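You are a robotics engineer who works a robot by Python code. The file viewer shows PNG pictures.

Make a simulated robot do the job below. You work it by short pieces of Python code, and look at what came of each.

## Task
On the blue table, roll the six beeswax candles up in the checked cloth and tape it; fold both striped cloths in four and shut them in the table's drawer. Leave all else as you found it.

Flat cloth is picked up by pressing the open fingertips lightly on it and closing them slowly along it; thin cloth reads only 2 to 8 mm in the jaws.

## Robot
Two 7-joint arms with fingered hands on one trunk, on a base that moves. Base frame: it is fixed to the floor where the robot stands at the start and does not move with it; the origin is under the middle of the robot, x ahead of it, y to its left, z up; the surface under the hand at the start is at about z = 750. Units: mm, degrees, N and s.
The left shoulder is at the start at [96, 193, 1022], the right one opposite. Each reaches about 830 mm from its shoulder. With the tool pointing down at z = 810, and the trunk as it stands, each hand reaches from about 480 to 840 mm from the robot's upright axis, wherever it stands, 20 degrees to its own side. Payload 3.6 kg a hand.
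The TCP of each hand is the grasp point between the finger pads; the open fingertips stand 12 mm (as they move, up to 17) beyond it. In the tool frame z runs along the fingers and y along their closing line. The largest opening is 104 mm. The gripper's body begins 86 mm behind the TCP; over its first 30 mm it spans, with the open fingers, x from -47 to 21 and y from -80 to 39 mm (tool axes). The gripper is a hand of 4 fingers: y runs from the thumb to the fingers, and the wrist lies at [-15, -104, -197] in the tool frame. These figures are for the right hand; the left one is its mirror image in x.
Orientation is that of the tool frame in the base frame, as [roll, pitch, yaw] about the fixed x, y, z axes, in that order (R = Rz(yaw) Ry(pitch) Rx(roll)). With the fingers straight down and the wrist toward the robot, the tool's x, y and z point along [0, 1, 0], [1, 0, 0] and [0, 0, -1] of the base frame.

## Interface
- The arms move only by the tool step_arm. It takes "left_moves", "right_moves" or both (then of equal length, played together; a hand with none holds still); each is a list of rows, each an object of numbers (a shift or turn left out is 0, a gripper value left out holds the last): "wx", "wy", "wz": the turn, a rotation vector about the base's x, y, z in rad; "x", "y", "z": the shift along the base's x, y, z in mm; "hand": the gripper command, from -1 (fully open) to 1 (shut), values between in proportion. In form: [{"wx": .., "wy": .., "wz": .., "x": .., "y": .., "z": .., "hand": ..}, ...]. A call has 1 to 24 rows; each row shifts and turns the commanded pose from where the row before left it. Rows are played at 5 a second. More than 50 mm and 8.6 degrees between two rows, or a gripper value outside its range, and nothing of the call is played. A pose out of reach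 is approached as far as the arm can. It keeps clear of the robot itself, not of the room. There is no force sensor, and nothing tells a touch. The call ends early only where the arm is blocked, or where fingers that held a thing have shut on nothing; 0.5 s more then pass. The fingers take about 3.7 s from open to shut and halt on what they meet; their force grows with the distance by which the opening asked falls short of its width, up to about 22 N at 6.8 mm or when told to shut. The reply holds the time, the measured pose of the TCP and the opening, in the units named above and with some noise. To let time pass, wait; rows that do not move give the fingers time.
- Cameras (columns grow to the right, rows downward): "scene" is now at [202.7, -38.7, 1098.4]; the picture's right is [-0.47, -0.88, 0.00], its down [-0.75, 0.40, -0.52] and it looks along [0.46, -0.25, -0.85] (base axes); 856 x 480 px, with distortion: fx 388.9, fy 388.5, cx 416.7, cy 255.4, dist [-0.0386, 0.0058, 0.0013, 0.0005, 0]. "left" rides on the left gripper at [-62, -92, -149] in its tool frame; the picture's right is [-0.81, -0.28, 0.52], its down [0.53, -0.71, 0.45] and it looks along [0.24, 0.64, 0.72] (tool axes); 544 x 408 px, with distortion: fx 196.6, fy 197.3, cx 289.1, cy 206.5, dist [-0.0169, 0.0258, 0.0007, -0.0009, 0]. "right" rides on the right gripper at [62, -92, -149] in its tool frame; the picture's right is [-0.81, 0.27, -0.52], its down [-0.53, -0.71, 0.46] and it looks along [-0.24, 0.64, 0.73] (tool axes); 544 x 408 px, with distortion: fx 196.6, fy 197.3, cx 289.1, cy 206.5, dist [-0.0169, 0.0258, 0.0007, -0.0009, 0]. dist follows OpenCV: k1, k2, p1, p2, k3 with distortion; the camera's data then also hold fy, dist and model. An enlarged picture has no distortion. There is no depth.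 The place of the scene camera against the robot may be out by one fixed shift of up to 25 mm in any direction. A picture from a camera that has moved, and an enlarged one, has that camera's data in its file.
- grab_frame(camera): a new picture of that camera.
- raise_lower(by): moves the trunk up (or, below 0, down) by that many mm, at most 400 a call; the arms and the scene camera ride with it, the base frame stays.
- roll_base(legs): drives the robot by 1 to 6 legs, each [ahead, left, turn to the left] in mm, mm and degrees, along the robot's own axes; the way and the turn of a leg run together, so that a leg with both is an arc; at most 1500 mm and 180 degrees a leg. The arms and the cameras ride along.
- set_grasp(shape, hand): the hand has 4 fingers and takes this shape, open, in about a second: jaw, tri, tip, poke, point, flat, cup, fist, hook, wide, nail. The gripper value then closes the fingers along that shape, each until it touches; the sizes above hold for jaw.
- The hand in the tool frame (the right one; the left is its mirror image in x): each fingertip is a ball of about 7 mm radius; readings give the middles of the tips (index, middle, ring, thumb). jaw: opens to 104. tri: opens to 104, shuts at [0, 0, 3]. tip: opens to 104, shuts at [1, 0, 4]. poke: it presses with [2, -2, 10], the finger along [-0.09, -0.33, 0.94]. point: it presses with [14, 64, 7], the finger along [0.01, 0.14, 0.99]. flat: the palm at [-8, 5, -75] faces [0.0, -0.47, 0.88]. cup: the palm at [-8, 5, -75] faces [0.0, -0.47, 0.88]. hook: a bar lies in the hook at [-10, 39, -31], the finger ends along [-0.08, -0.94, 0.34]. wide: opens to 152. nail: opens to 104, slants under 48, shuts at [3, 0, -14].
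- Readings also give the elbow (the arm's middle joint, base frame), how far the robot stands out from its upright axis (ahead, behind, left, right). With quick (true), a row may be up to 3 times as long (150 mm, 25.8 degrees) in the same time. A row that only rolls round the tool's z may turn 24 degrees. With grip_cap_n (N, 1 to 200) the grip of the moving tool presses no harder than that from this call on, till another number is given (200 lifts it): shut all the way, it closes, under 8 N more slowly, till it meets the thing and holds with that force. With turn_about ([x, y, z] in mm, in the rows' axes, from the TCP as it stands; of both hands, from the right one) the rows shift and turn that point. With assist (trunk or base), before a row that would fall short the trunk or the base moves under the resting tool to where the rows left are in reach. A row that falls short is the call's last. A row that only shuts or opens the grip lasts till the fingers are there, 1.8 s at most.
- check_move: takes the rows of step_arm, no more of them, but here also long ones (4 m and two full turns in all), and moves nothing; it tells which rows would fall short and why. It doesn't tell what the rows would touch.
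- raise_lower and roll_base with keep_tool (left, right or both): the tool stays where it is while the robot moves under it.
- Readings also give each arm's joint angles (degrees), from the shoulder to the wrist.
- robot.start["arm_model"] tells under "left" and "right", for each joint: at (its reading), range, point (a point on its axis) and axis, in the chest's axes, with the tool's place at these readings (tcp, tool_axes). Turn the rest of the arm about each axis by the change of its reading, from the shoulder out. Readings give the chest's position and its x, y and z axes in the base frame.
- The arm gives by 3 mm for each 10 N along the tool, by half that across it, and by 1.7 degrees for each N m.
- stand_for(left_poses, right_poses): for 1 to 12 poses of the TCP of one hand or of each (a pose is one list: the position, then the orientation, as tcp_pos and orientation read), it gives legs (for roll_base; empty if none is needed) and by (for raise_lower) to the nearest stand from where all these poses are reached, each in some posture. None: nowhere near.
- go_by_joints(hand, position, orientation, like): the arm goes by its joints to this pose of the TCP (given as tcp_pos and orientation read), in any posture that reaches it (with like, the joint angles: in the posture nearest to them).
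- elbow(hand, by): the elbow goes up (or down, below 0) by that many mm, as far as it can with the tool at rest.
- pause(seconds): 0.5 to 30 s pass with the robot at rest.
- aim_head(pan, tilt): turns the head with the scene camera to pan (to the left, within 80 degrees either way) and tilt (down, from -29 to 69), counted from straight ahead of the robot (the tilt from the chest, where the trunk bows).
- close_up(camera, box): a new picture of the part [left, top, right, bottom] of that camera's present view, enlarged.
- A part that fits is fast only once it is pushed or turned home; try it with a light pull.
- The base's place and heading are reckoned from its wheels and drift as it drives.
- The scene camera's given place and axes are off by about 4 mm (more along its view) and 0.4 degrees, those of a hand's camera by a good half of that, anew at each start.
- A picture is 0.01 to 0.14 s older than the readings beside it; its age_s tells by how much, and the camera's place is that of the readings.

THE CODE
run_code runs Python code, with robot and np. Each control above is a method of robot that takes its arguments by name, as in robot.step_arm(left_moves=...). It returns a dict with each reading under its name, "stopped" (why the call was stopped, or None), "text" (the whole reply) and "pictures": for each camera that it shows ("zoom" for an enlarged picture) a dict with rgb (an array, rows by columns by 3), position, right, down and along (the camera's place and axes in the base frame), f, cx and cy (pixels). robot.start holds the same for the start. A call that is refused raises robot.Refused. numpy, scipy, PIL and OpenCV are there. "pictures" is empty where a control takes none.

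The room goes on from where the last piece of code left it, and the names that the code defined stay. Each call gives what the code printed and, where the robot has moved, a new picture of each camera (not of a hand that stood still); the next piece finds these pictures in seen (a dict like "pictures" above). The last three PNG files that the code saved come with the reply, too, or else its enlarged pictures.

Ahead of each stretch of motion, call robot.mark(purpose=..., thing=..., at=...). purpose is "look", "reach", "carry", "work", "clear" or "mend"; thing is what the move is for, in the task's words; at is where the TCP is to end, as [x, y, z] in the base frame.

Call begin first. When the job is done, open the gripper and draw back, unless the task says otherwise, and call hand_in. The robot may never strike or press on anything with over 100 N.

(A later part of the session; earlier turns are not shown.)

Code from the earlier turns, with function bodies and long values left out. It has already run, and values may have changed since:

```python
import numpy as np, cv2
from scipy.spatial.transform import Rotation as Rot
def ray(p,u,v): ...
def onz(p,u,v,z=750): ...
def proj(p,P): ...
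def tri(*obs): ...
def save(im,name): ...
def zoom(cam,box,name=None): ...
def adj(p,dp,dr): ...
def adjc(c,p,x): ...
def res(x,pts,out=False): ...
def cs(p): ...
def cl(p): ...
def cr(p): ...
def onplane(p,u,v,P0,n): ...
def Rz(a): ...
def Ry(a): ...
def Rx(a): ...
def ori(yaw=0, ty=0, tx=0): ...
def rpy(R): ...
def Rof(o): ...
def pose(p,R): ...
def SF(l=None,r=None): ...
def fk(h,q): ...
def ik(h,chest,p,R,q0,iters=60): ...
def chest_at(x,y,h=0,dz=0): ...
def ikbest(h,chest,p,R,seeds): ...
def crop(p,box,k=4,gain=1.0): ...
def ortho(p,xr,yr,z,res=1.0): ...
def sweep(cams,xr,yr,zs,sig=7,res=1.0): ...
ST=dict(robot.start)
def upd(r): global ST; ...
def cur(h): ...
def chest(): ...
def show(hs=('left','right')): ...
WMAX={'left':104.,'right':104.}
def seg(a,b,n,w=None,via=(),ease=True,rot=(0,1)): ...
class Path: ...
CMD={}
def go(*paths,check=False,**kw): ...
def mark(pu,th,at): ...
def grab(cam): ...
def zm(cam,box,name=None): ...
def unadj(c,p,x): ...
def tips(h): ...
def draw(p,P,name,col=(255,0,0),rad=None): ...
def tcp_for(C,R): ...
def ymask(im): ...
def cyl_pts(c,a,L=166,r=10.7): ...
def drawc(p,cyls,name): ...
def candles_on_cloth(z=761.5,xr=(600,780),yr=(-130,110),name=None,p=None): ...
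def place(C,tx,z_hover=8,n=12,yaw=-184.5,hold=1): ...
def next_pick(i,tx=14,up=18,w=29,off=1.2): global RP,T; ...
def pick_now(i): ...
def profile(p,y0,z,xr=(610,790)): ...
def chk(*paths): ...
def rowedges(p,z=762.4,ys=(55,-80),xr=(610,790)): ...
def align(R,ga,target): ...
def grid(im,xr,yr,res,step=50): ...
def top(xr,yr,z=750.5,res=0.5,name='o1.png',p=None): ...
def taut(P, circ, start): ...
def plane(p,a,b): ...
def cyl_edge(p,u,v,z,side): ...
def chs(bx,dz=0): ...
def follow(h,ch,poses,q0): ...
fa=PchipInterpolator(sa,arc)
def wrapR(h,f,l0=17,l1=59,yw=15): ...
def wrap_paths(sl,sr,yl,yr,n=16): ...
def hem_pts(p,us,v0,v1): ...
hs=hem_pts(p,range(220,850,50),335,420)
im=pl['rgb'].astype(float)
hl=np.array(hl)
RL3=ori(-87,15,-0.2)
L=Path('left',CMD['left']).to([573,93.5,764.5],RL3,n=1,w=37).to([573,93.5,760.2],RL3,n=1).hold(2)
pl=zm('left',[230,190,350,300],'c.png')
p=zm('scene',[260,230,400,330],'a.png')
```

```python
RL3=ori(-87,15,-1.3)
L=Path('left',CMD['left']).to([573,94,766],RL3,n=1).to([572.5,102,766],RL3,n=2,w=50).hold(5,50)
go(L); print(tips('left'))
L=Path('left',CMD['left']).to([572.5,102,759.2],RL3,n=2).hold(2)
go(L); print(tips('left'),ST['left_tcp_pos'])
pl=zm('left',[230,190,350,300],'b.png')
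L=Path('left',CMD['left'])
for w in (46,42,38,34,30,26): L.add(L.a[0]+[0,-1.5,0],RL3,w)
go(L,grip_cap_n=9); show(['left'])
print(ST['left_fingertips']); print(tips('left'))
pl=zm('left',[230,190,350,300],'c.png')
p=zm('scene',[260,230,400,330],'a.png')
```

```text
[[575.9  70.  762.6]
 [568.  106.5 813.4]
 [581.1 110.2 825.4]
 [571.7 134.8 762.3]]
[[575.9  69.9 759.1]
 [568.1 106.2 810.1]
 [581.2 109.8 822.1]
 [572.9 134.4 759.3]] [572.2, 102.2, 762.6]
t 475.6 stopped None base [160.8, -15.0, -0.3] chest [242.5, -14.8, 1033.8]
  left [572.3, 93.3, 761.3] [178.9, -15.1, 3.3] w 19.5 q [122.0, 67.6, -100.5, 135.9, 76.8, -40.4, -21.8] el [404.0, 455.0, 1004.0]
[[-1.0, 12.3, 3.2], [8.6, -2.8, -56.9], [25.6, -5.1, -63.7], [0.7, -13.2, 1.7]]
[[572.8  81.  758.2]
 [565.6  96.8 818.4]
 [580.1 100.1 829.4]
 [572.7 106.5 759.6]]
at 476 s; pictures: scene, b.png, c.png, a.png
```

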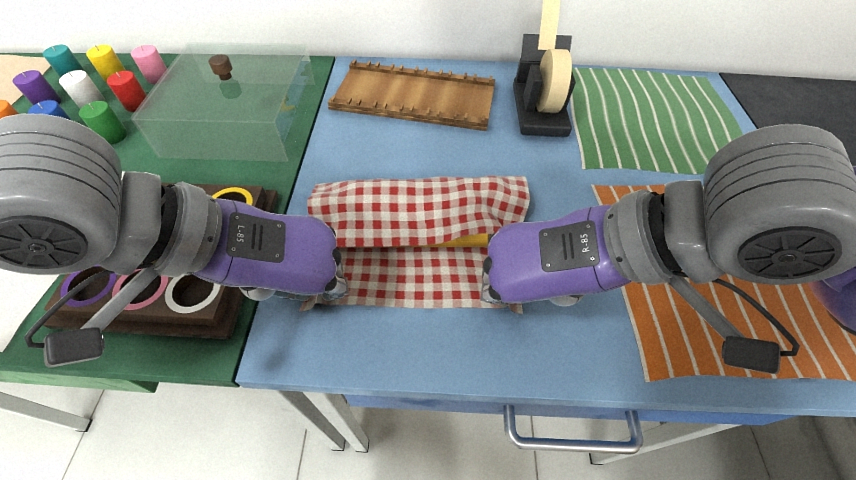

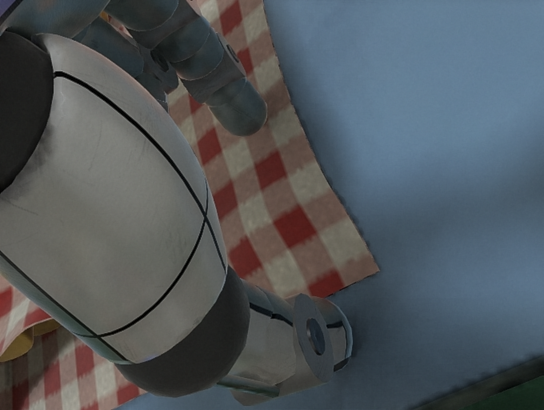

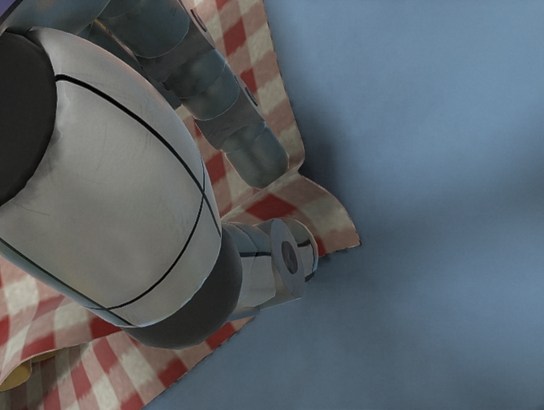

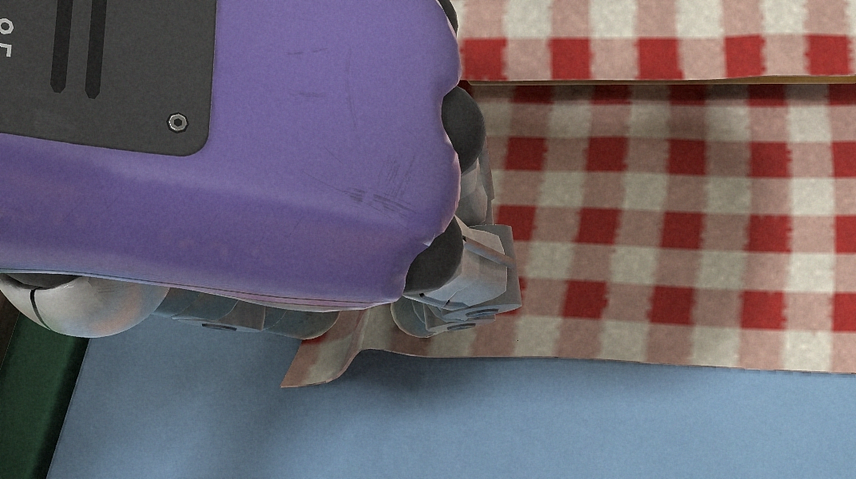

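```python
L=Path('left',CMD['left'])
for w in (21,17,13,9,4,0): L.add(L.a[0]+[0,-1.0 if w>5 else 0,0.15],RL3,w)
L.hold(1,0)
go(L,grip_cap_n=9); show()
print(ST['left_fingertips']); print(tips('left'))
pl=zm('left',[230,190,350,300],'c.png')
p=zm('scene',[260,160,560,330],'a.png')
```

```text
t 477.9 stopped None base [160.8, -15.0, -0.3] chest [242.6, -14.7, 1033.8]
  left [571.9, 89.3, 761.5] [178.9, -15.1, 3.3] w 8.6 q [121.9, 66.9, -100.3, 136.1, 75.8, -40.6, -20.4] el [408.0, 453.0, 1004.0]
  right [568.7, -104.0, 761.5] [178.4, 17.1, 179.4] w 9.0 q [92.9, 63.4, -68.6, 136.9, 72.6, -52.4, -25.4] el [400.0, -474.0, 939.0]
[[-1.2, 6.5, 2.3], [8.8, -2.1, -59.2], [25.0, -3.8, -65.2], [0.4, -7.0, 2.8]]
[[571.7  82.7 759.1]
 [564.8  92.1 820.9]
 [578.8  94.8 830.9]
 [572.6  96.3 758.8]]
at 478 s; pictures: scene, left, c.png, a.png
```

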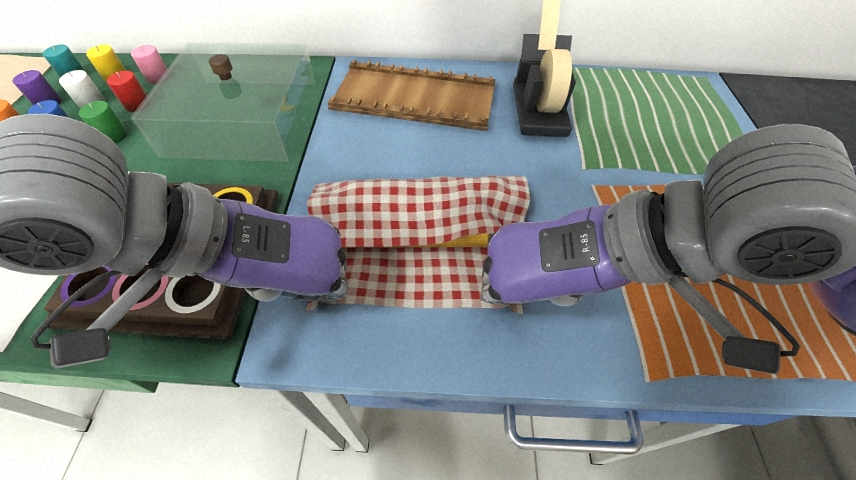

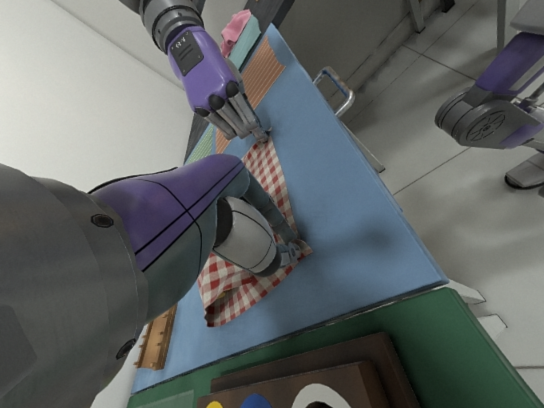

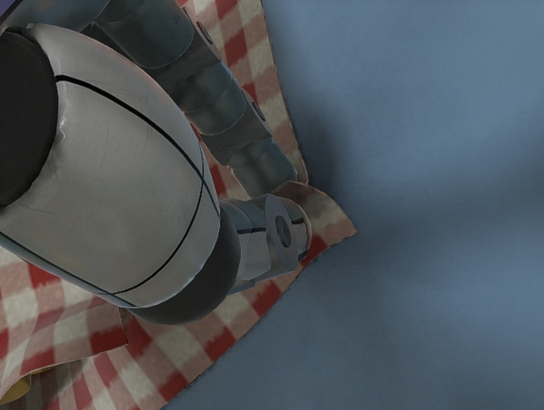

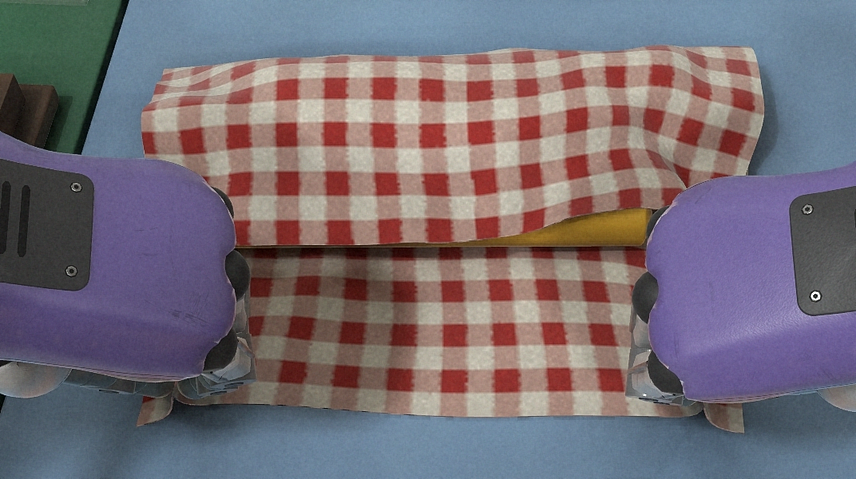

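```python
def wrapL(f): return Rz(11*np.clip((f-0.35)/0.65,0,1))@ori(-87,15-75*f,-1.3)
def wrap_seg(f0,f1,n):
    L=Path('left',CMD['left']); R=Path('right',CMD['right'])
    for i in range(1,n+1):
        f=f0+(f1-f0)*i/n
        x,z=fa(f)
        L.add([x+3*(1-f),89,z+1.5*(1-f)],wrapL(f)); R.add([x-2*f,-104,z+1.5*(1-f)],wrapR('right',f))
    return L,R
mark('work','checked cloth',[653,89,807])
L,R=wrap_seg(0,0.7,11)
t=chk(L,R)
if 'every row' in t: go(L,R)
show()
p=zm('scene',[260,130,560,330],'a.png')
```

```text
every row is in reach
left fingertips at the last pose, as now bent (base frame): [[620.0, 82.0, 810.0], [663.0, 99.0, 851.0], [680.0, 103.0, 847.0], [620.0, 96.0, 808.0]]
right fingertips at the last pose, as now bent (base frame): [[618.0, -97.0, 809.0], [660.0, -113.0, 853.0], [677.0, -118.0, 849.0], [618.0, -110.0, 809.0]]
t 480.7 stopped None base [160.8, -15.0, -0.3] chest [243.0, -14.8, 1033.4]
  left [621.7, 89.1, 810.2] [178.4, 37.4, 7.7] w 6.2 q [121.6, 45.1, -94.2, 84.9, 139.4, -76.5, -38.9] el [500.0, 378.0, 998.0]
  right [619.1, -103.9, 810.9] [177.9, -36.2, 173.2] w 6.6 q [104.3, 41.6, -67.1, 86.4, 123.0, -85.2, -28.9] el [495.0, -395.0, 936.0]
at 481 s; pictures: scene, right, left, a.png
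```

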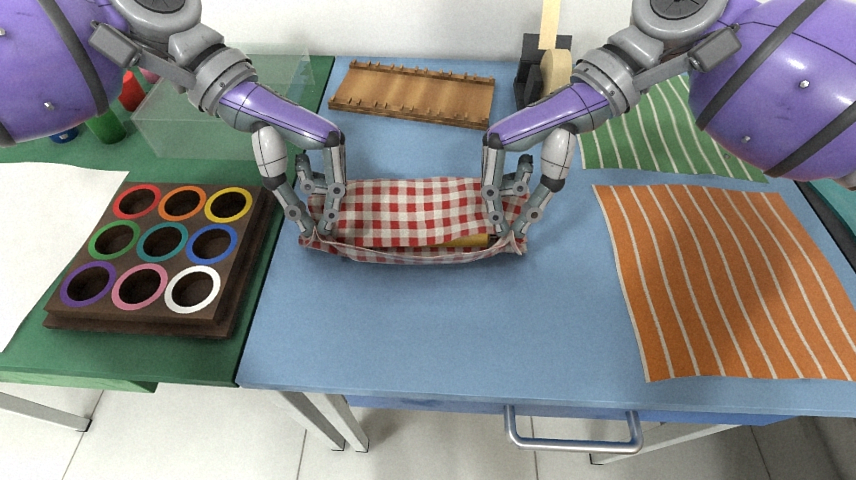

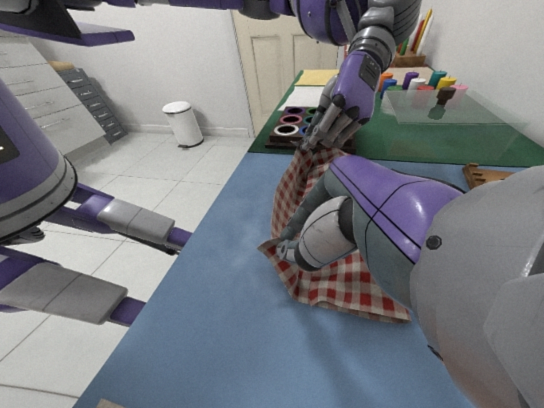

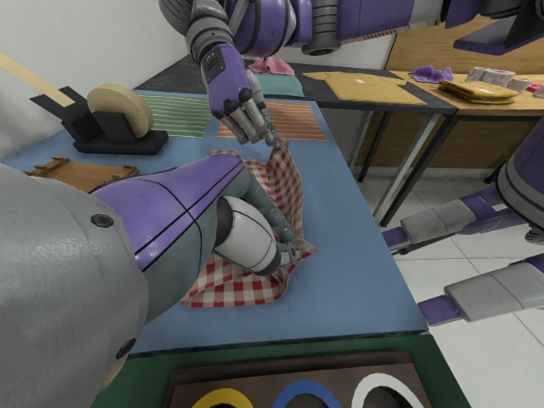

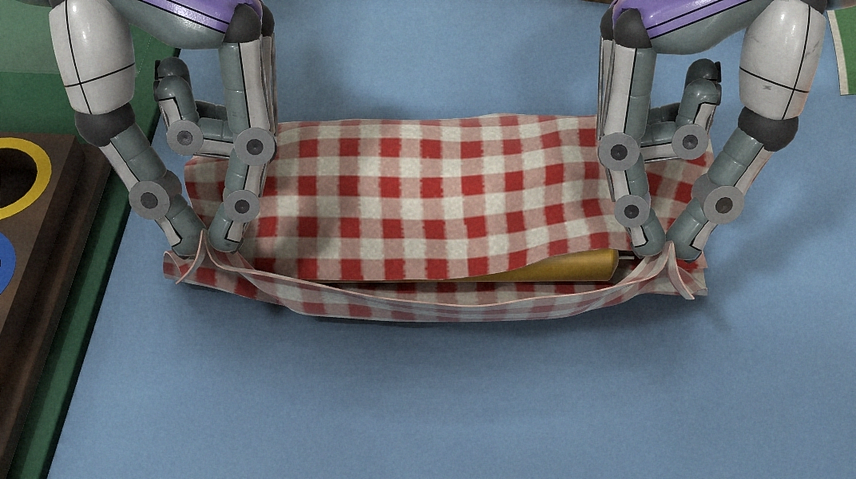

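```python
L=Path('left',CMD['left']); R=Path('right',CMD['right'])
n=6
for i in range(1,n+1):
    f=0.7+0.3*i/n; x,z=fa(f); s_=3.0*i/n
    L.add([x+3*(1-f),89+s_,z+1.5*(1-f)+1.5*i/n],wrapL(f)); R.add([x-2*f,-104-s_,z+1.5*(1-f)+1.5*i/n],wrapR('right',f))
t=chk(L,R)
if 'every row' in t: go(L,R)
show()
p=zm('scene',[260,130,560,330],'a.png')
pl=zm('left',[150,100,400,330]); pr=zm('right',[190,100,440,330])
save(np.hstack([pl['rgb'],pr['rgb']]),'b.png')
```

```text
every row is in reach
left fingertips at the last pose, as now bent (base frame): [[652.0, 85.0, 807.0], [704.0, 108.0, 828.0], [717.0, 113.0, 818.0], [650.0, 99.0, 806.0]]
right fingertips at the last pose, as now bent (base frame): [[650.0, -98.0, 808.0], [701.0, -124.0, 829.0], [714.0, -130.0, 819.0], [648.0, -113.0, 806.0]]
t 482.5 stopped None base [160.8, -15.0, -0.3] chest [242.9, -14.8, 1034.2]
  left [652.7, 92.6, 807.8] [177.2, 60.0, 11.7] w 6.6 q [111.5, 32.6, -86.4, 54.8, 147.5, -96.4, -35.3] el [529.0, 321.0, 951.0]
  right [650.5, -106.8, 808.5] [176.5, -58.8, 168.0] w 6.6 q [102.7, 31.2, -66.9, 58.6, 133.6, -97.6, -27.4] el [519.0, -347.0, 918.0]
at 483 s; pictures: scene, right, left, a.png, b.png
```

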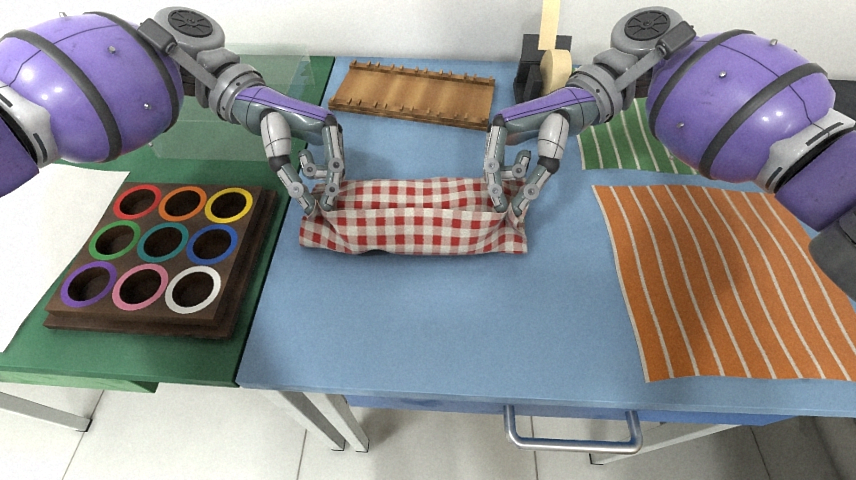

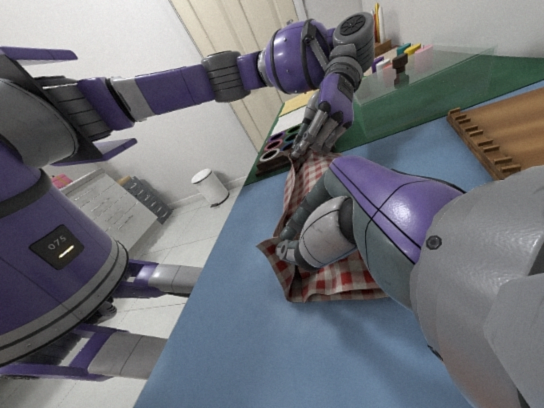

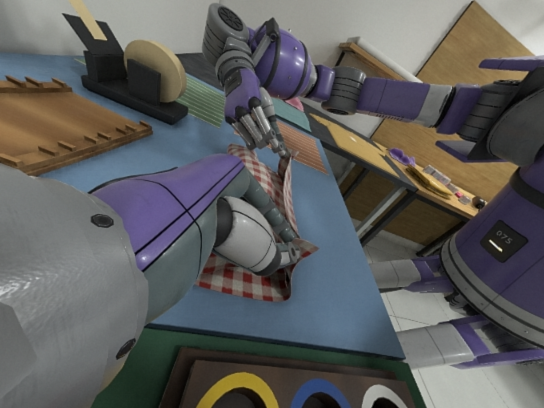

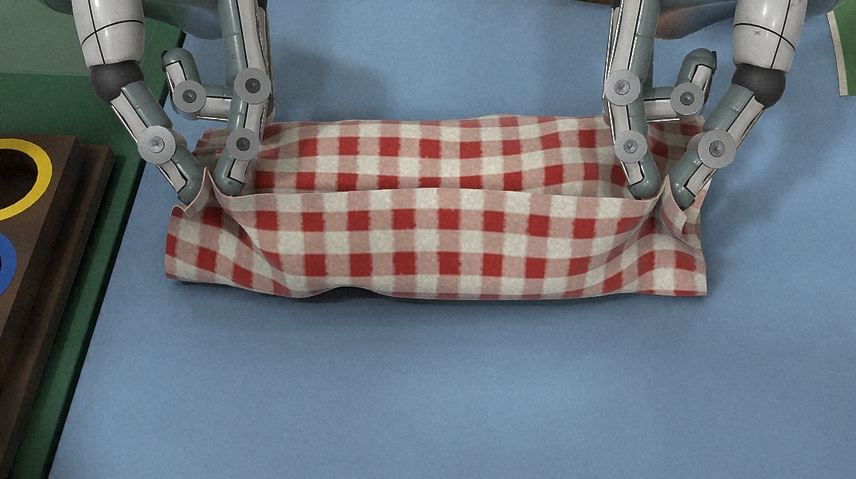

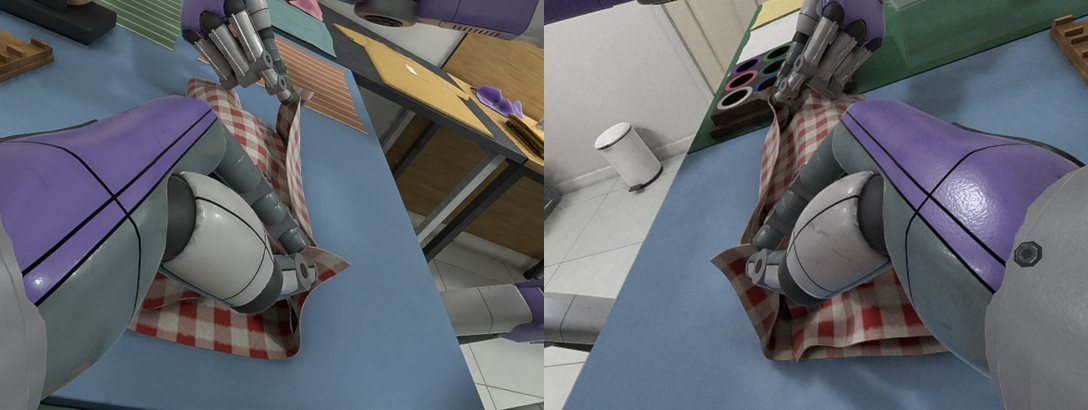

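```python
print('fold',[onz(p,u,v,760) for u,v in [(170,280),(290,297),(480,300),(700,295)]])
for z in (805,812,819): print(z,onz(p,430,187,z))
print('far side',[onz(p,u,v,770) for u,v in [(300,121),(500,115)]])
print('L corner',tri((p,186,212),(pl,349,265)),'R corner',tri((p,688,222),(pr,711-544,260)))
print('L fold', tri((p,167,277),(pl,293,358)), 'R fold', tri((p,706,294),(pr,770-544,360)))
for z in (805,809,812,816,819):
    X=onz(p,430,187,z); print(z,X,proj(pl,X),proj(pr,X))
```

```text
fold [array([630.7, 118.1, 760. ]), array([621.2,  61. , 760. ]), array([619.9, -26.9, 760. ]), array([ 623.1, -129.3,  760. ])]
805 [649.3  -3.9 805. ]
812 [643.2  -4.  812. ]
819 [637.1  -4.2 819. ]
far side [array([724.7,  64.3, 770. ]), array([729.5, -39.3, 770. ])]
L corner (array([627.3,  96.8, 814.8]), [1.0, 1.0]) R corner (array([ 621.4, -109.7,  817. ]), [1.3, 1.3])
L fold (array([634.4, 120.3, 757.7]), [0.5, 0.5]) R fold (array([ 628.8, -134.6,  752.7]), [0.2, 0.2])
805 [649.3  -3.9 805. ] [[291.8 156.3]] [[231.  152.3]]
809 [645.8  -4.  809. ] [[298.5 153.6]] [[224.6 149.7]]
812 [643.2  -4.  812. ] [[303.5 151.6]] [[219.8 147.8]]
816 [639.7  -4.1 816. ] [[310.3 148.9]] [[213.3 145.1]]
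819 [637.1  -4.2 819. ] [[315.4 146.9]] [[208.4 143.2]]
at 483 s; pictures: none, as the robot has not moved
```

```python
L=Path('left',CMD['left']).to([661,93,806.5],n=2)
R=Path('right',CMD['right']).to([659,-107.5,806.5],n=2)
go(L,R); show()
p=zm('scene',[260,130,560,330],'b.png')
mark('clear','checked cloth',[690,120,845])
L=Path('left',CMD['left']); R=Path('right',CMD['right'])
for w in (12,17,22,26):
    L.add(L.a[0]+[0.5,2,0.3],None,w); R.add(R.a[0]+[0.5,-2,0.3],None,w)
L.to([686,118,840],wrapL(0.8),n=5,via=[[676,106,816]]); R.to([684,-132,840],wrapR('right',0.8),n=5,via=[[674,-120,816]])
t=chk(L,R)
if 'every row' in t: go(L,R)
show()
p=zm('scene',[260,130,560,330],'a.png')
```

```text
t 483.7 stopped None base [160.9, -15.0, -0.3] chest [242.9, -14.8, 1034.2]
  left [660.9, 93.0, 806.2] [177.2, 59.9, 11.6] w 6.6 q [111.6, 30.4, -86.3, 50.3, 147.1, -98.4, -36.5] el [534.0, 310.0, 950.0]
  right [658.7, -107.3, 806.4] [176.9, -59.2, 167.6] w 6.6 q [103.4, 29.1, -67.0, 54.0, 133.2, -99.5, -28.7] el [525.0, -336.0, 919.0]
every row is in reach
left fingertips at the last pose, as now bent (base frame): [[685.0, 111.0, 838.0], [731.0, 130.0, 873.0], [746.0, 135.0, 866.0], [684.0, 125.0, 837.0]]
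right fingertips at the last pose, as now bent (base frame): [[683.0, -124.0, 839.0], [728.0, -144.0, 874.0], [743.0, -150.0, 868.0], [682.0, -139.0, 838.0]]
t 486.0 stopped None base [160.8, -15.0, -0.3] chest [243.0, -14.8, 1034.1]
  left [686.7, 118.5, 839.2] [178.4, 45.0, 9.3] w 24.6 q [118.7, 32.8, -84.6, 52.9, 139.3, -98.3, -41.6] el [535.0, 322.0, 986.0]
  right [684.6, -132.2, 839.5] [177.6, -44.0, 171.1] w 25.0 q [111.3, 31.1, -67.9, 56.0, 127.6, -100.3, -35.6] el [532.0, -346.0, 958.0]
at 486 s; pictures: scene, right, left, b.png, a.png
```

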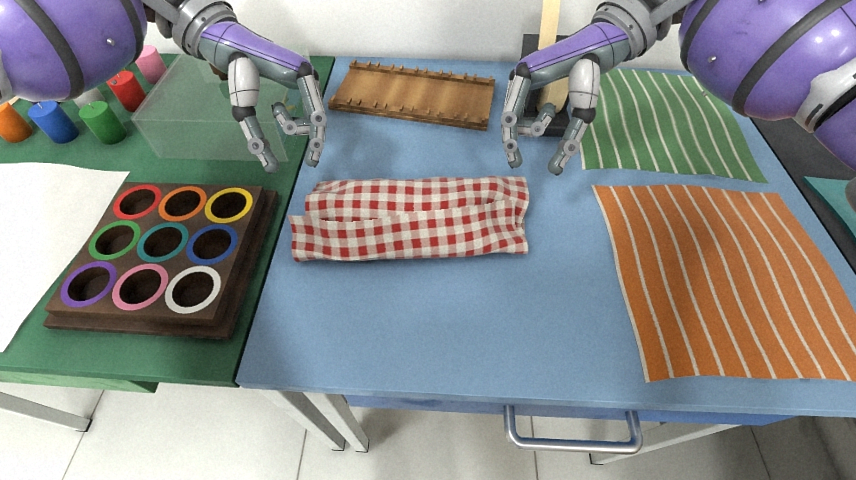

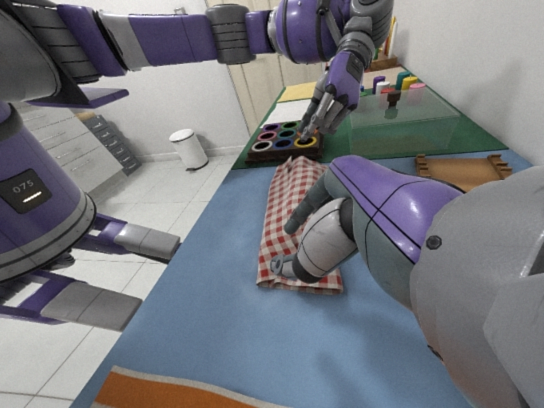

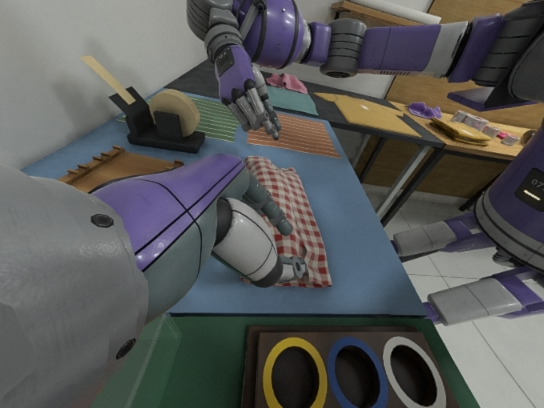

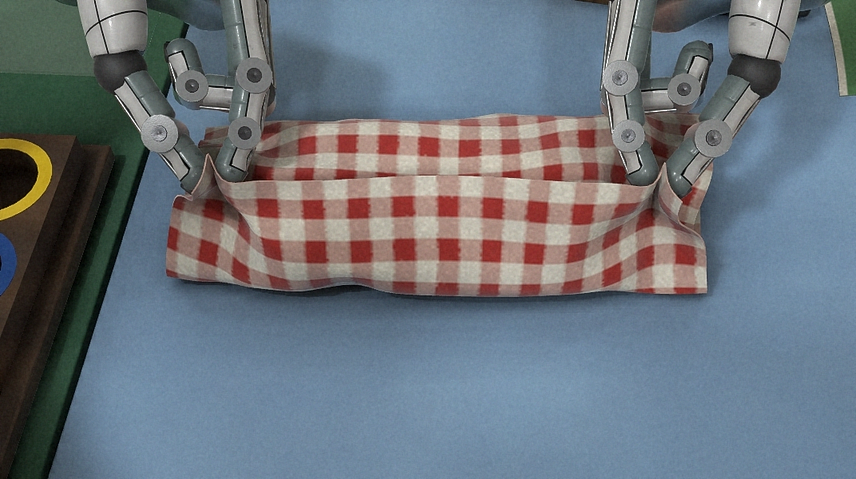

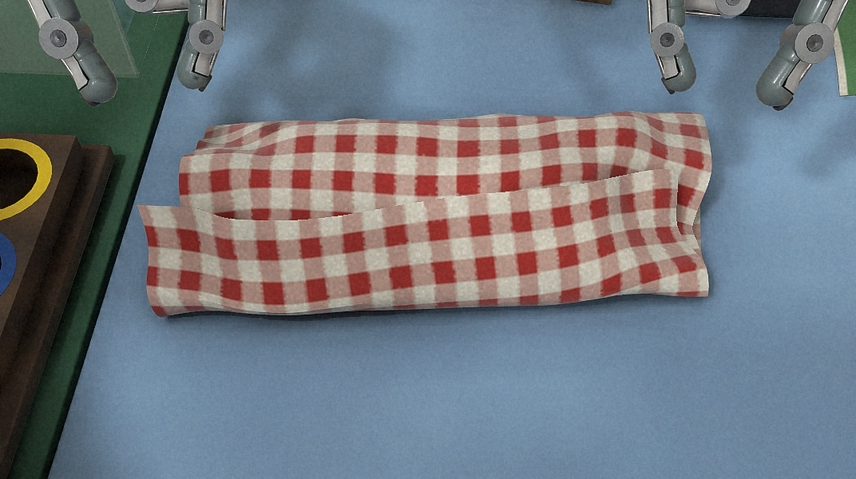

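```python
pl=zm('left',[200,130,380,310]); pr=zm('right',[210,135,390,315])
save(np.hstack([pl['rgb'],pr['rgb']]),'b.png')
ps=zm('scene',[275,160,545,280],'a.png')
pt=zm('left',[60,40,230,170],'c.png')
```

```text
at 486 s; pictures: b.png, a.png, c.png
```

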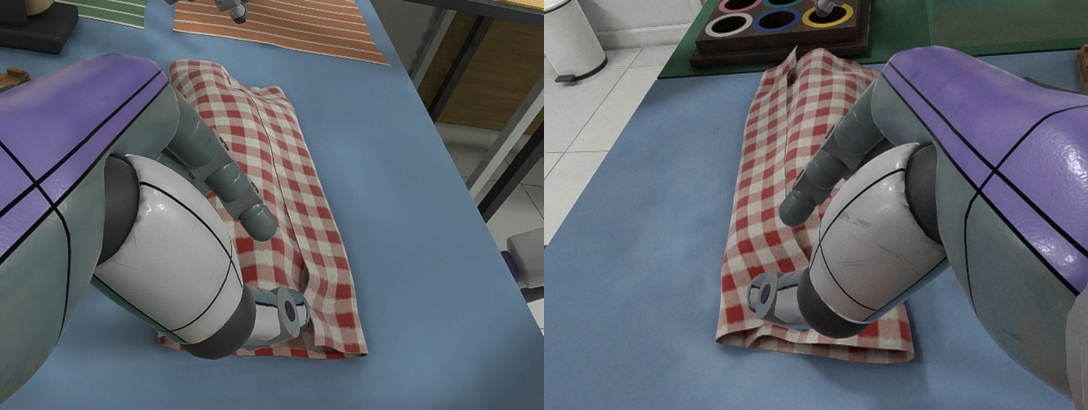

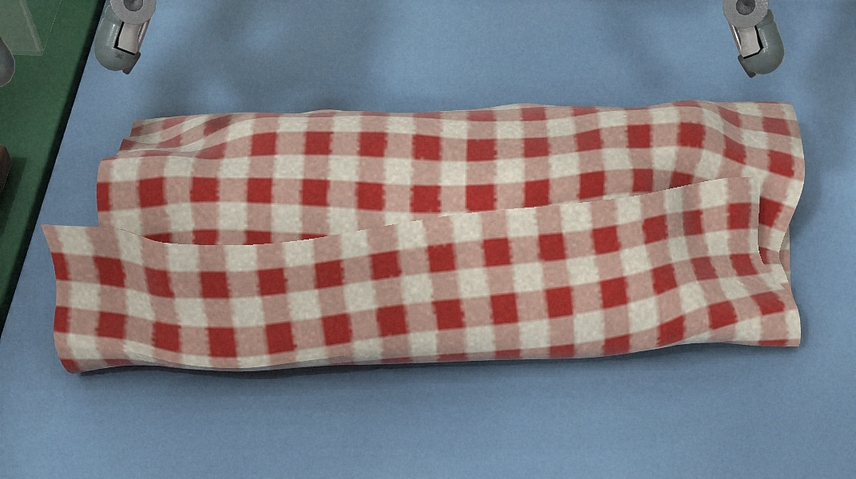

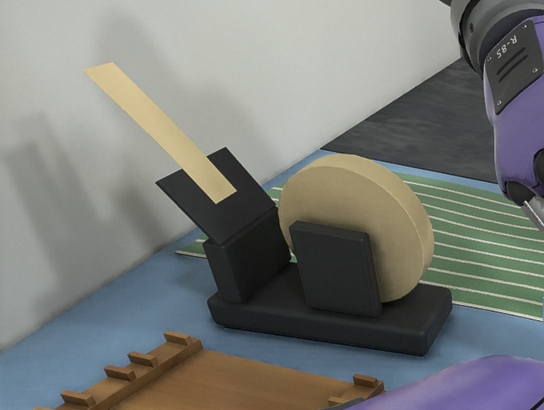

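```python
for z in (760,):
    print('near fold',[onz(ps,u,v,z) for u,v in [(75,372),(250,368),(450,361),(640,352),(800,346)]])
    print('near fold L',[onz(pl,u,v,z) for u,v in [(366,353),(345,255),(318,180),(300,125)]])
    print('near fold R',[onz(pr,u-544,v,z) for u,v in [(717,340),(727,230),(743,150)]])
print('far R',onz(pr,913-544,358,755),'far L',onz(pl,160,340,755))
# seam: scene ray against hand-camera curves
seamL=np.array([(306,262),(292,232),(278,190),(268,150),(250,105),(228,72)]); seamR=np.array([(793-544,80),(788-544,110),(785-544,160),(786-544,200)])
for u,v in [(230,245),(330,235),(430,219),(530,207),(630,194),(740,177)]:
    s_=''
    for z in (778,784,790,796,802):
        X=onz(ps,u,v,z); a=proj(pl,X)[0]; b=proj(pr,X)[0]
        eL=a[0]-np.interp(a[1],seamL[::-1,1],seamL[::-1,0]); eR=b[0]-np.interp(b[1],seamR[:,1],seamR[:,0])
        s_+=f' z{z}: x{X[0]:.0f} y{X[1]:.0f} eL{eL:.0f} eR{eR:.0f}|'
    print(s_)
st=zm('scene',[500,0,600,140],'a.png')
s=grab('scene'); print(proj(s,[[990,-188,872],[947,-186,817]]))
```

```text
near fold [array([610.6, 118.2, 760. ]), array([612.5,  58.3, 760. ]), array([615.6, -10.6, 760. ]), array([619.7, -76.7, 760. ]), array([ 622.4, -132.9,  760. ])]
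near fold L [array([617.7, 121.9, 760. ]), array([614.3,  56.5, 760. ]), array([619.7, -12.4, 760. ]), array([623.2, -79.4, 760. ])]
near fold R [array([ 630.4, -136. ,  760. ]), array([619.7, -59.9, 760. ]), array([615.7,  21.1, 760. ])]
far R [ 734.5 -140.7  755. ] far L [728.7 111.1 755. ]
 z778: x652 y67 eL-1 eR-1| z784: x647 y65 eL12 eR-9| z790: x642 y64 eL26 eR-18| z796: x638 y63 eL39 eR-26| z802: x633 y61 eL53 eR-34|
 z778: x657 y32 eL0 eR3| z784: x652 y31 eL12 eR-5| z790: x647 y30 eL24 eR-13| z796: x642 y30 eL36 eR-22| z802: x637 y29 eL47 eR-32|
 z778: x664 y-3 eL-6 eR10| z784: x659 y-3 eL5 eR1| z790: x654 y-4 eL15 eR-8| z796: x649 y-4 eL26 eR-17| z802: x644 y-4 eL38 eR-27|
 z778: x670 y-39 eL-7 eR13| z784: x665 y-39 eL3 eR4| z790: x660 y-38 eL14 eR-5| z796: x655 y-38 eL25 eR-15| z802: x649 y-37 eL36 eR-25|
 z778: x677 y-76 eL-7 eR17| z784: x671 y-74 eL4 eR7| z790: x666 y-73 eL15 eR-3| z796: x661 y-72 eL27 eR-14| z802: x655 y-71 eL38 eR-25|
 z778: x685 y-117 eL-0 eR27| z784: x680 y-115 eL10 eR15| z790: x674 y-113 eL17 eR3| z796: x669 y-111 eL25 eR-9| z802: x663 y-109 eL33 eR-21|
[[542.2  -3.5]
 [536.6  49.8]]
at 486 s; pictures: a.png
```

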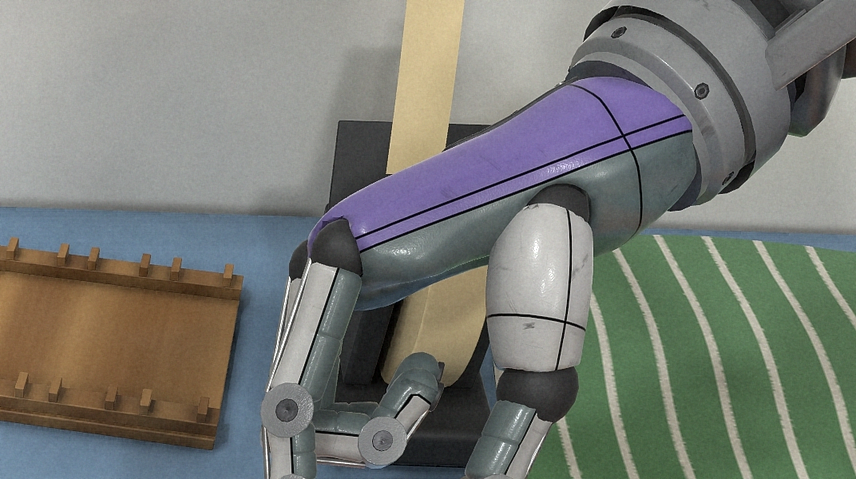

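```python
RJ=ori(-179,12,0)
RT=Rz(-1.5)@Rot.from_euler('y',-6,degrees=True).as_matrix()@ori(0,22,0)
print(RT, RT@np.array([-15,-104,-197]))
L=Path('left',CMD['left']).to([611,40,850],RJ,via=[[660,90,860]],n=15)
R=Path('right',CMD['right']).to([850,-199,935],RT,via=[[700,-150,880]],n=15)
t=chk(L,R)
ch0=chest(); qL=ST['left_joint angles']; qR=ST['right_joint angles']
def chs(bx,dz=0): return (ch0[0]+np.array([bx-160.8,0,dz]),ch0[1])
oL=follow('left',ch0,[(p_,R_) for p_,R_,w in L.pts],qL); oR=follow('right',ch0,[(p_,R_) for p_,R_,w in R.pts],qR)
print(oL[-1],oR[-1])
def RW(a,ty=22): return Rot.from_euler('y',a,degrees=True).as_matrix()@ori(0,ty,0)
print(RW(45))
for bx in (200,220,240):
    o=follow('right',chs(bx),[([900,-199,930],RT),([983,-199,900],RT),([975,-199,862],RT),([960,-199,940],RT),([800,-100,900],RW(20)),([700,-25,850],RW(45)),([700,-25,805],RW(45)),([700,-25,805],RW(60)),([700,-25,805],RW(70))],oR[-1][1])
    print(bx,[(round(float(x[0]),1),x[1].round().tolist()) for x in o])
```

```text
[[-0.   1.   0.1]
 [ 0.9 -0.   0.4]
 [ 0.4  0.1 -0.9]] [-124.2  -84.5  165.2]
every row is in reach
left fingertips at the last pose, as now bent (base frame): [[591.0, 39.0, 845.0], [614.0, 42.0, 898.0], [618.0, 27.0, 909.0], [632.0, 40.0, 846.0]]
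right fingertips at the last pose, as now bent (base frame): [[869.0, -198.0, 933.0], [841.0, -224.0, 975.0], [838.0, -242.0, 976.0], [830.0, -197.0, 930.0]]
(np.float64(0.37221569791688863), array([ 118.6,   27.5,  -73.7,   88.9,  122. , -108.3, -112.6]), array([547.4, 296.6, 989. ])) (np.float64(0.013970705256425185), array([128.4,  49.5, -78. ,  85.9,  77.8, -57. ,  46.6]), array([ 482.4, -426.5, 1034.4]))
[[ 0.3  0.7 -0.7]
 [ 0.9  0.   0.4]
 [ 0.3 -0.7 -0.7]]
200 [(0.3, [128.0, 48.0, -78.0, 83.0, 78.0, -56.0, 45.0]), (0.3, [126.0, 31.0, -77.0, 51.0, 85.0, -52.0, 25.0]), (0.0, [122.0, 34.0, -78.0, 56.0, 83.0, -48.0, 28.0]), (0.3, [129.0, 36.0, -77.0, 60.0, 84.0, -56.0, 32.0]), (0.5, [130.0, 39.0, -81.0, 88.0, 90.0, -76.0, 60.0]), (0.0, [125.0, 31.0, -83.0, 90.0, 102.0, -84.0, 74.0]), (0.0, [121.0, 31.0, -85.0, 91.0, 99.0, -80.0, 73.0]), (0.2, [120.0, 25.0, -85.0, 74.0, 110.0, -90.0, 66.0]), (0.1, [118.0, 20.0, -85.0, 62.0, 116.0, -97.0, 62.0])]
220 [(0.2, [128.0, 51.0, -78.0, 89.0, 77.0, -57.0, 48.0]), (0.1, [125.0, 36.0, -78.0, 61.0, 82.0, -52.0, 32.0]), (0.0, [122.0, 39.0, -79.0, 65.0, 80.0, -48.0, 34.0]), (0.2, [129.0, 40.0, -78.0, 68.0, 82.0, -56.0, 37.0]), (0.3, [130.0, 42.0, -81.0, 94.0, 90.0, -76.0, 64.0]), (0.0, [125.0, 33.0, -83.0, 96.0, 102.0, -84.0, 77.0]), (0.0, [121.0, 33.0, -85.0, 96.0, 98.0, -79.0, 76.0]), (0.2, [119.0, 27.0, -85.0, 81.0, 110.0, -88.0, 70.0]), (0.0, [118.0, 23.0, -85.0, 70.0, 116.0, -95.0, 66.0])]
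240 [(0.0, [128.0, 54.0, -78.0, 95.0, 76.0, -57.0, 51.0]), (0.1, [125.0, 41.0, -79.0, 69.0, 80.0, -52.0, 37.0]), (0.0, [122.0, 43.0, -80.0, 73.0, 78.0, -48.0, 40.0]), (0.2, [129.0, 44.0, -78.0, 76.0, 80.0, -57.0, 41.0]), (0.2, [130.0, 44.0, -80.0, 100.0, 89.0, -76.0, 67.0]), (0.0, [125.0, 35.0, -83.0, 102.0, 102.0, -83.0, 81.0]), (0.0, [121.0, 35.0, -85.0, 102.0, 98.0, -79.0, 80.0]), (0.2, [119.0, 30.0, -85.0, 87.0, 110.0, -87.0, 73.0]), (0.0, [117.0, 26.0, -86.0, 77.0, 116.0, -93.0, 70.0])]
at 486 s; pictures: scene
```

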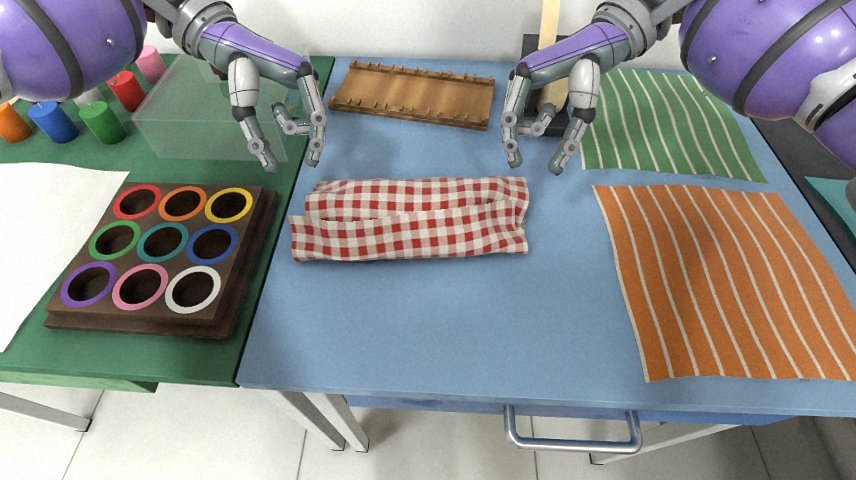

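```python
mark('reach','rolled checked cloth',[671,40,765])
L=Path('left',CMD['left']).to([627,40,848],RJ,via=[[665,90,856]],n=15)
R=Path('right',CMD['right']).to([885,-199,930],RT,via=[[720,-155,890]],n=15,w=24)
t=chk(L,R)
if 'every row' in t:
    go(L,R)
    upd(robot.set_grasp(shape='wide',hand='left')); WMAX['left']=152
    upd(robot.roll_base(legs=[[45,0,0]])); show()
    CMD['left']=cur('left'); CMD['right']=cur('right')
    print(tips('left'),ST['left_fingertips'])
```

```text
every row is in reach
left fingertips at the last pose, as now bent (base frame): [[607.0, 39.0, 844.0], [630.0, 42.0, 896.0], [634.0, 27.0, 908.0], [648.0, 40.0, 845.0]]
right fingertips at the last pose, as now bent (base frame): [[904.0, -198.0, 928.0], [876.0, -224.0, 970.0], [873.0, -242.0, 971.0], [864.0, -197.0, 925.0]]
t 491.6 stopped None base [208.1, -12.9, -0.3] chest [288.5, -15.1, 1033.7]
  left [672.8, 39.0, 847.5] [-179.8, -12.2, -89.3] w 151.7 q [122.4, 26.7, -79.3, 84.3, 123.7, -106.7, -117.6] el [596.0, 291.0, 1005.0]
  right [930.4, -200.0, 929.9] [173.5, -21.8, 90.9] w 24.6 q [129.1, 43.6, -79.6, 74.6, 80.7, -54.9, 40.3] el [548.0, -403.0, 1037.0]
[[591.   46.1 859.2]
 [589.6  29.7 862.8]
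 [589.   14.7 869.9]
 [756.7  44.2 862.4]] [[-5.4, 81.7, -13.4], [11.3, 83.3, -13.5], [27.5, 84.0, -17.3], [-0.9, -84.0, -15.1]]
at 492 s; pictures: scene, right, left
```

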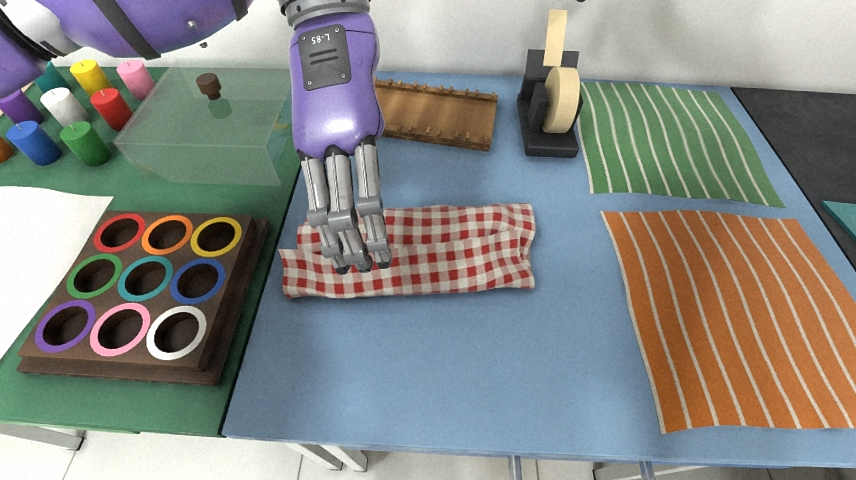

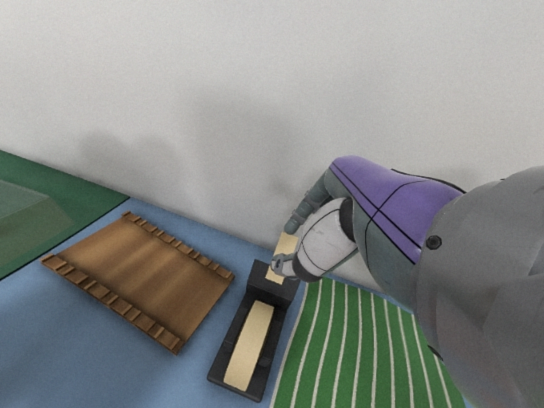

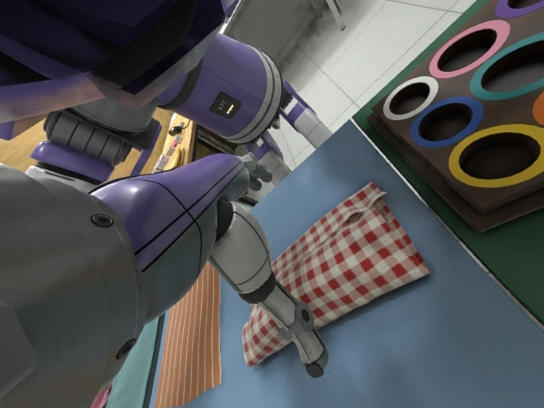

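```python
pl=zm('left',[230,170,450,380],'b.png')
st=zm('scene',[500,0,620,90]); pr=zm('right',[235,215,335,315])
a=st['rgb']; b=cv2.copyMakeBorder(pr['rgb'],0,a.shape[0]-pr['rgb'].shape[0],0,0,cv2.BORDER_CONSTANT)
print(a.shape,b.shape)
save(np.hstack([a,b]),'c.png')
ps=zm('scene',[265,185,555,315],'a.png')
```

```text
(479, 856, 3) (479, 544, 3)
at 492 s; pictures: b.png, c.png, a.png
```

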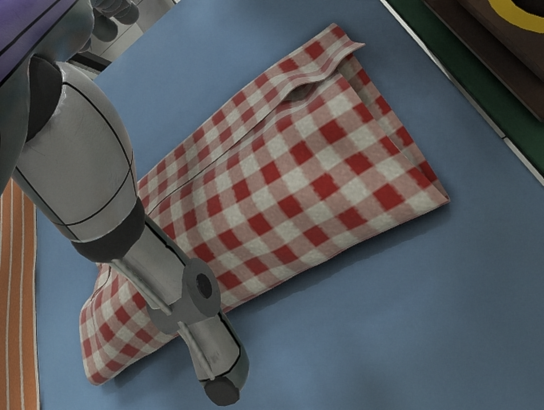

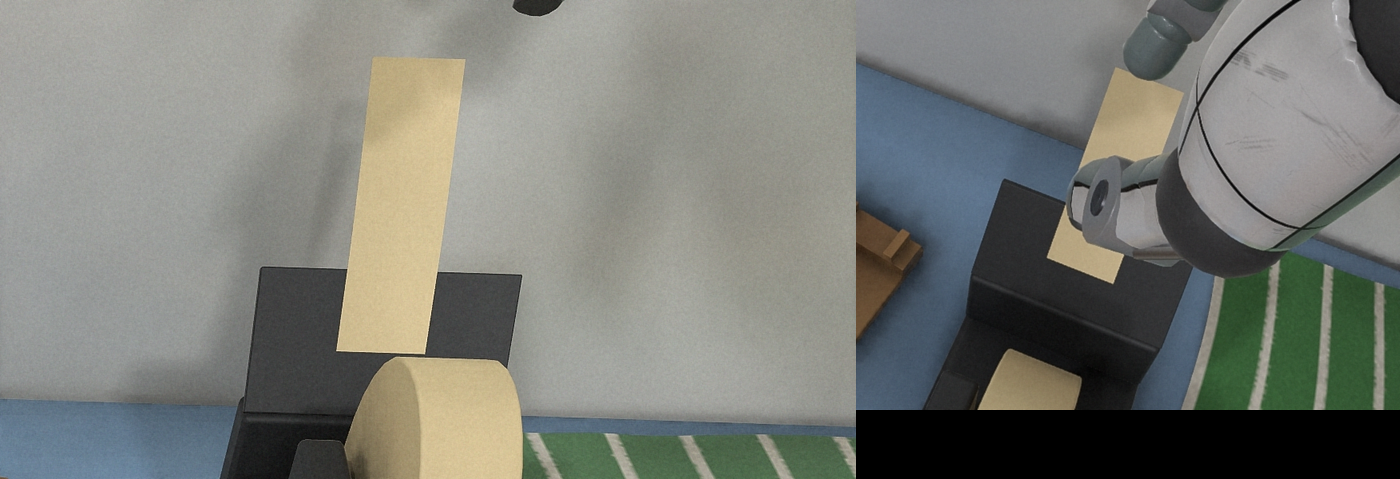

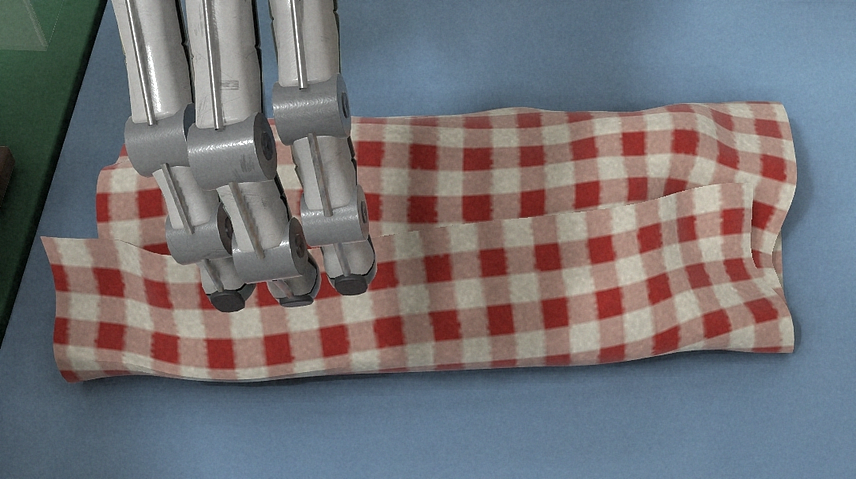

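```python
print('far',[onz(pl,u,v,758) for u,v in [(448,203),(370,236),(300,272),(235,308),(150,352)]])
print('near L',[onz(pl,u,v,762) for u,v in [(335,25),(270,66),(200,125),(150,175)]])
print('near S',[onz(ps,u,v,760) for u,v in [(70,380),(230,381),(340,374),(470,367),(640,358)]])
for nm,(a,b) in dict(TL=((373,57),(1116,68)),TR=((465,59),(1184,93)),BL=((337,350),(1047,258)),BR=((425,353),(1114,283)),PL=((260,267),(1004,180))).items():
    print(nm,tri((st,*a),(pr,b[0]-856,b[1])))
for nm,(a,b,c) in dict(TL=((373,57),(1116,68),(84,70)),TR=((465,59),(1184,93),(113,63)),BL=((337,350),(1047,258),(216,203)),BR=((425,353),(1114,283),(237,191))).items():
    print(nm,tri((st,*a),(pr,b[0]-856,b[1]),(pt,*c)))
print('wall',onz(pr,0,62,750),onz(pr,140,118,750),onz(pr,520,278,750),onz(st,100,402,750),onz(st,700,421,750))
```

```text
far [array([727.8, 111.9, 758. ]), array([725.9,  73.4, 758. ]), array([726.6,  30.4, 758. ]), array([728.4, -17.2, 758. ]), array([729.9, -92.8, 758. ])]
near L [array([616.8, 123.6, 762. ]), array([611.1,  75.7, 762. ]), array([614.3,   8. , 762. ]), array([622.8, -50.9, 762. ])]
near S [array([611.8, 119.6, 760. ]), array([611.5,  64.2, 760. ]), array([614.3,  26.2, 760. ]), array([617.1, -19. , 760. ]), array([620.8, -78.8, 760. ])]
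TL (array([ 987.6, -190.4,  873.5]), [0.7, 0.7])
TR (array([ 986.1, -214.1,  873.9]), [0.6, 0.6])
BL (array([ 944.8, -188. ,  818.5]), [0.4, 0.4])
BR (array([ 944. , -212.1,  818.2]), [0.4, 0.4])
PL (array([ 959.1, -165.7,  833.4]), [0.7, 0.7])
TL (array([ 987.7, -190.4,  873.5]), [0.6, 0.7, 0.1])
TR (array([ 987.2, -214.3,  873.1]), [0.6, 0.7, 0.3])
BL (array([ 945.2, -188. ,  818.3]), [0.3, 0.6, 0.4])
BR (array([ 944.3, -212.1,  817.9]), [0.4, 0.5, 0.2])
wall [1039.9  -67.6  750. ] [1034.7 -141.4  750. ] [1017.2 -331.7  750. ] [1034.7 -145.1  750. ] [1024.9 -340.5  750. ]
at 492 s; pictures: none, as the robot has not moved
```

```python
RJ=ori(-180,12,0)
L=Path('left',CMD['left']).to([670,40,778],RJ,n=6,w=128).hold(1,128)
t=chk(L)
if 'every row' in t: go(L)
show(['left']); print(tips('left'),ST['left_fingertips'])
pl=zm('left',[180,130,450,400],'b.png')
ps=zm('scene',[265,185,555,315],'a.png')
```

```text
every row is in reach
left fingertips at the last pose, as now bent (base frame): [[587.0, 49.0, 791.0], [586.0, 32.0, 793.0], [585.0, 16.0, 801.0], [753.0, 43.0, 793.0]]
t 493.4 stopped None base [208.3, -12.9, -0.3] chest [288.1, -15.1, 1033.5]
  left [669.9, 39.6, 777.7] [-179.8, -12.1, -89.7] w 127.5 q [116.0, 27.0, -82.3, 84.5, 117.5, -101.9, -122.3] el [592.0, 292.0, 971.0]
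[[599.8  46.5 780.7]
 [599.   29.3 782.5]
 [597.6  14.2 789.2]
 [740.8  41.2 782.9]] [[-6.5, 70.0, -4.7], [10.7, 70.9, -2.9], [26.9, 72.4, -6.2], [-0.1, -70.9, -5.1]]
at 493 s; pictures: scene, left, b.png, a.png
```

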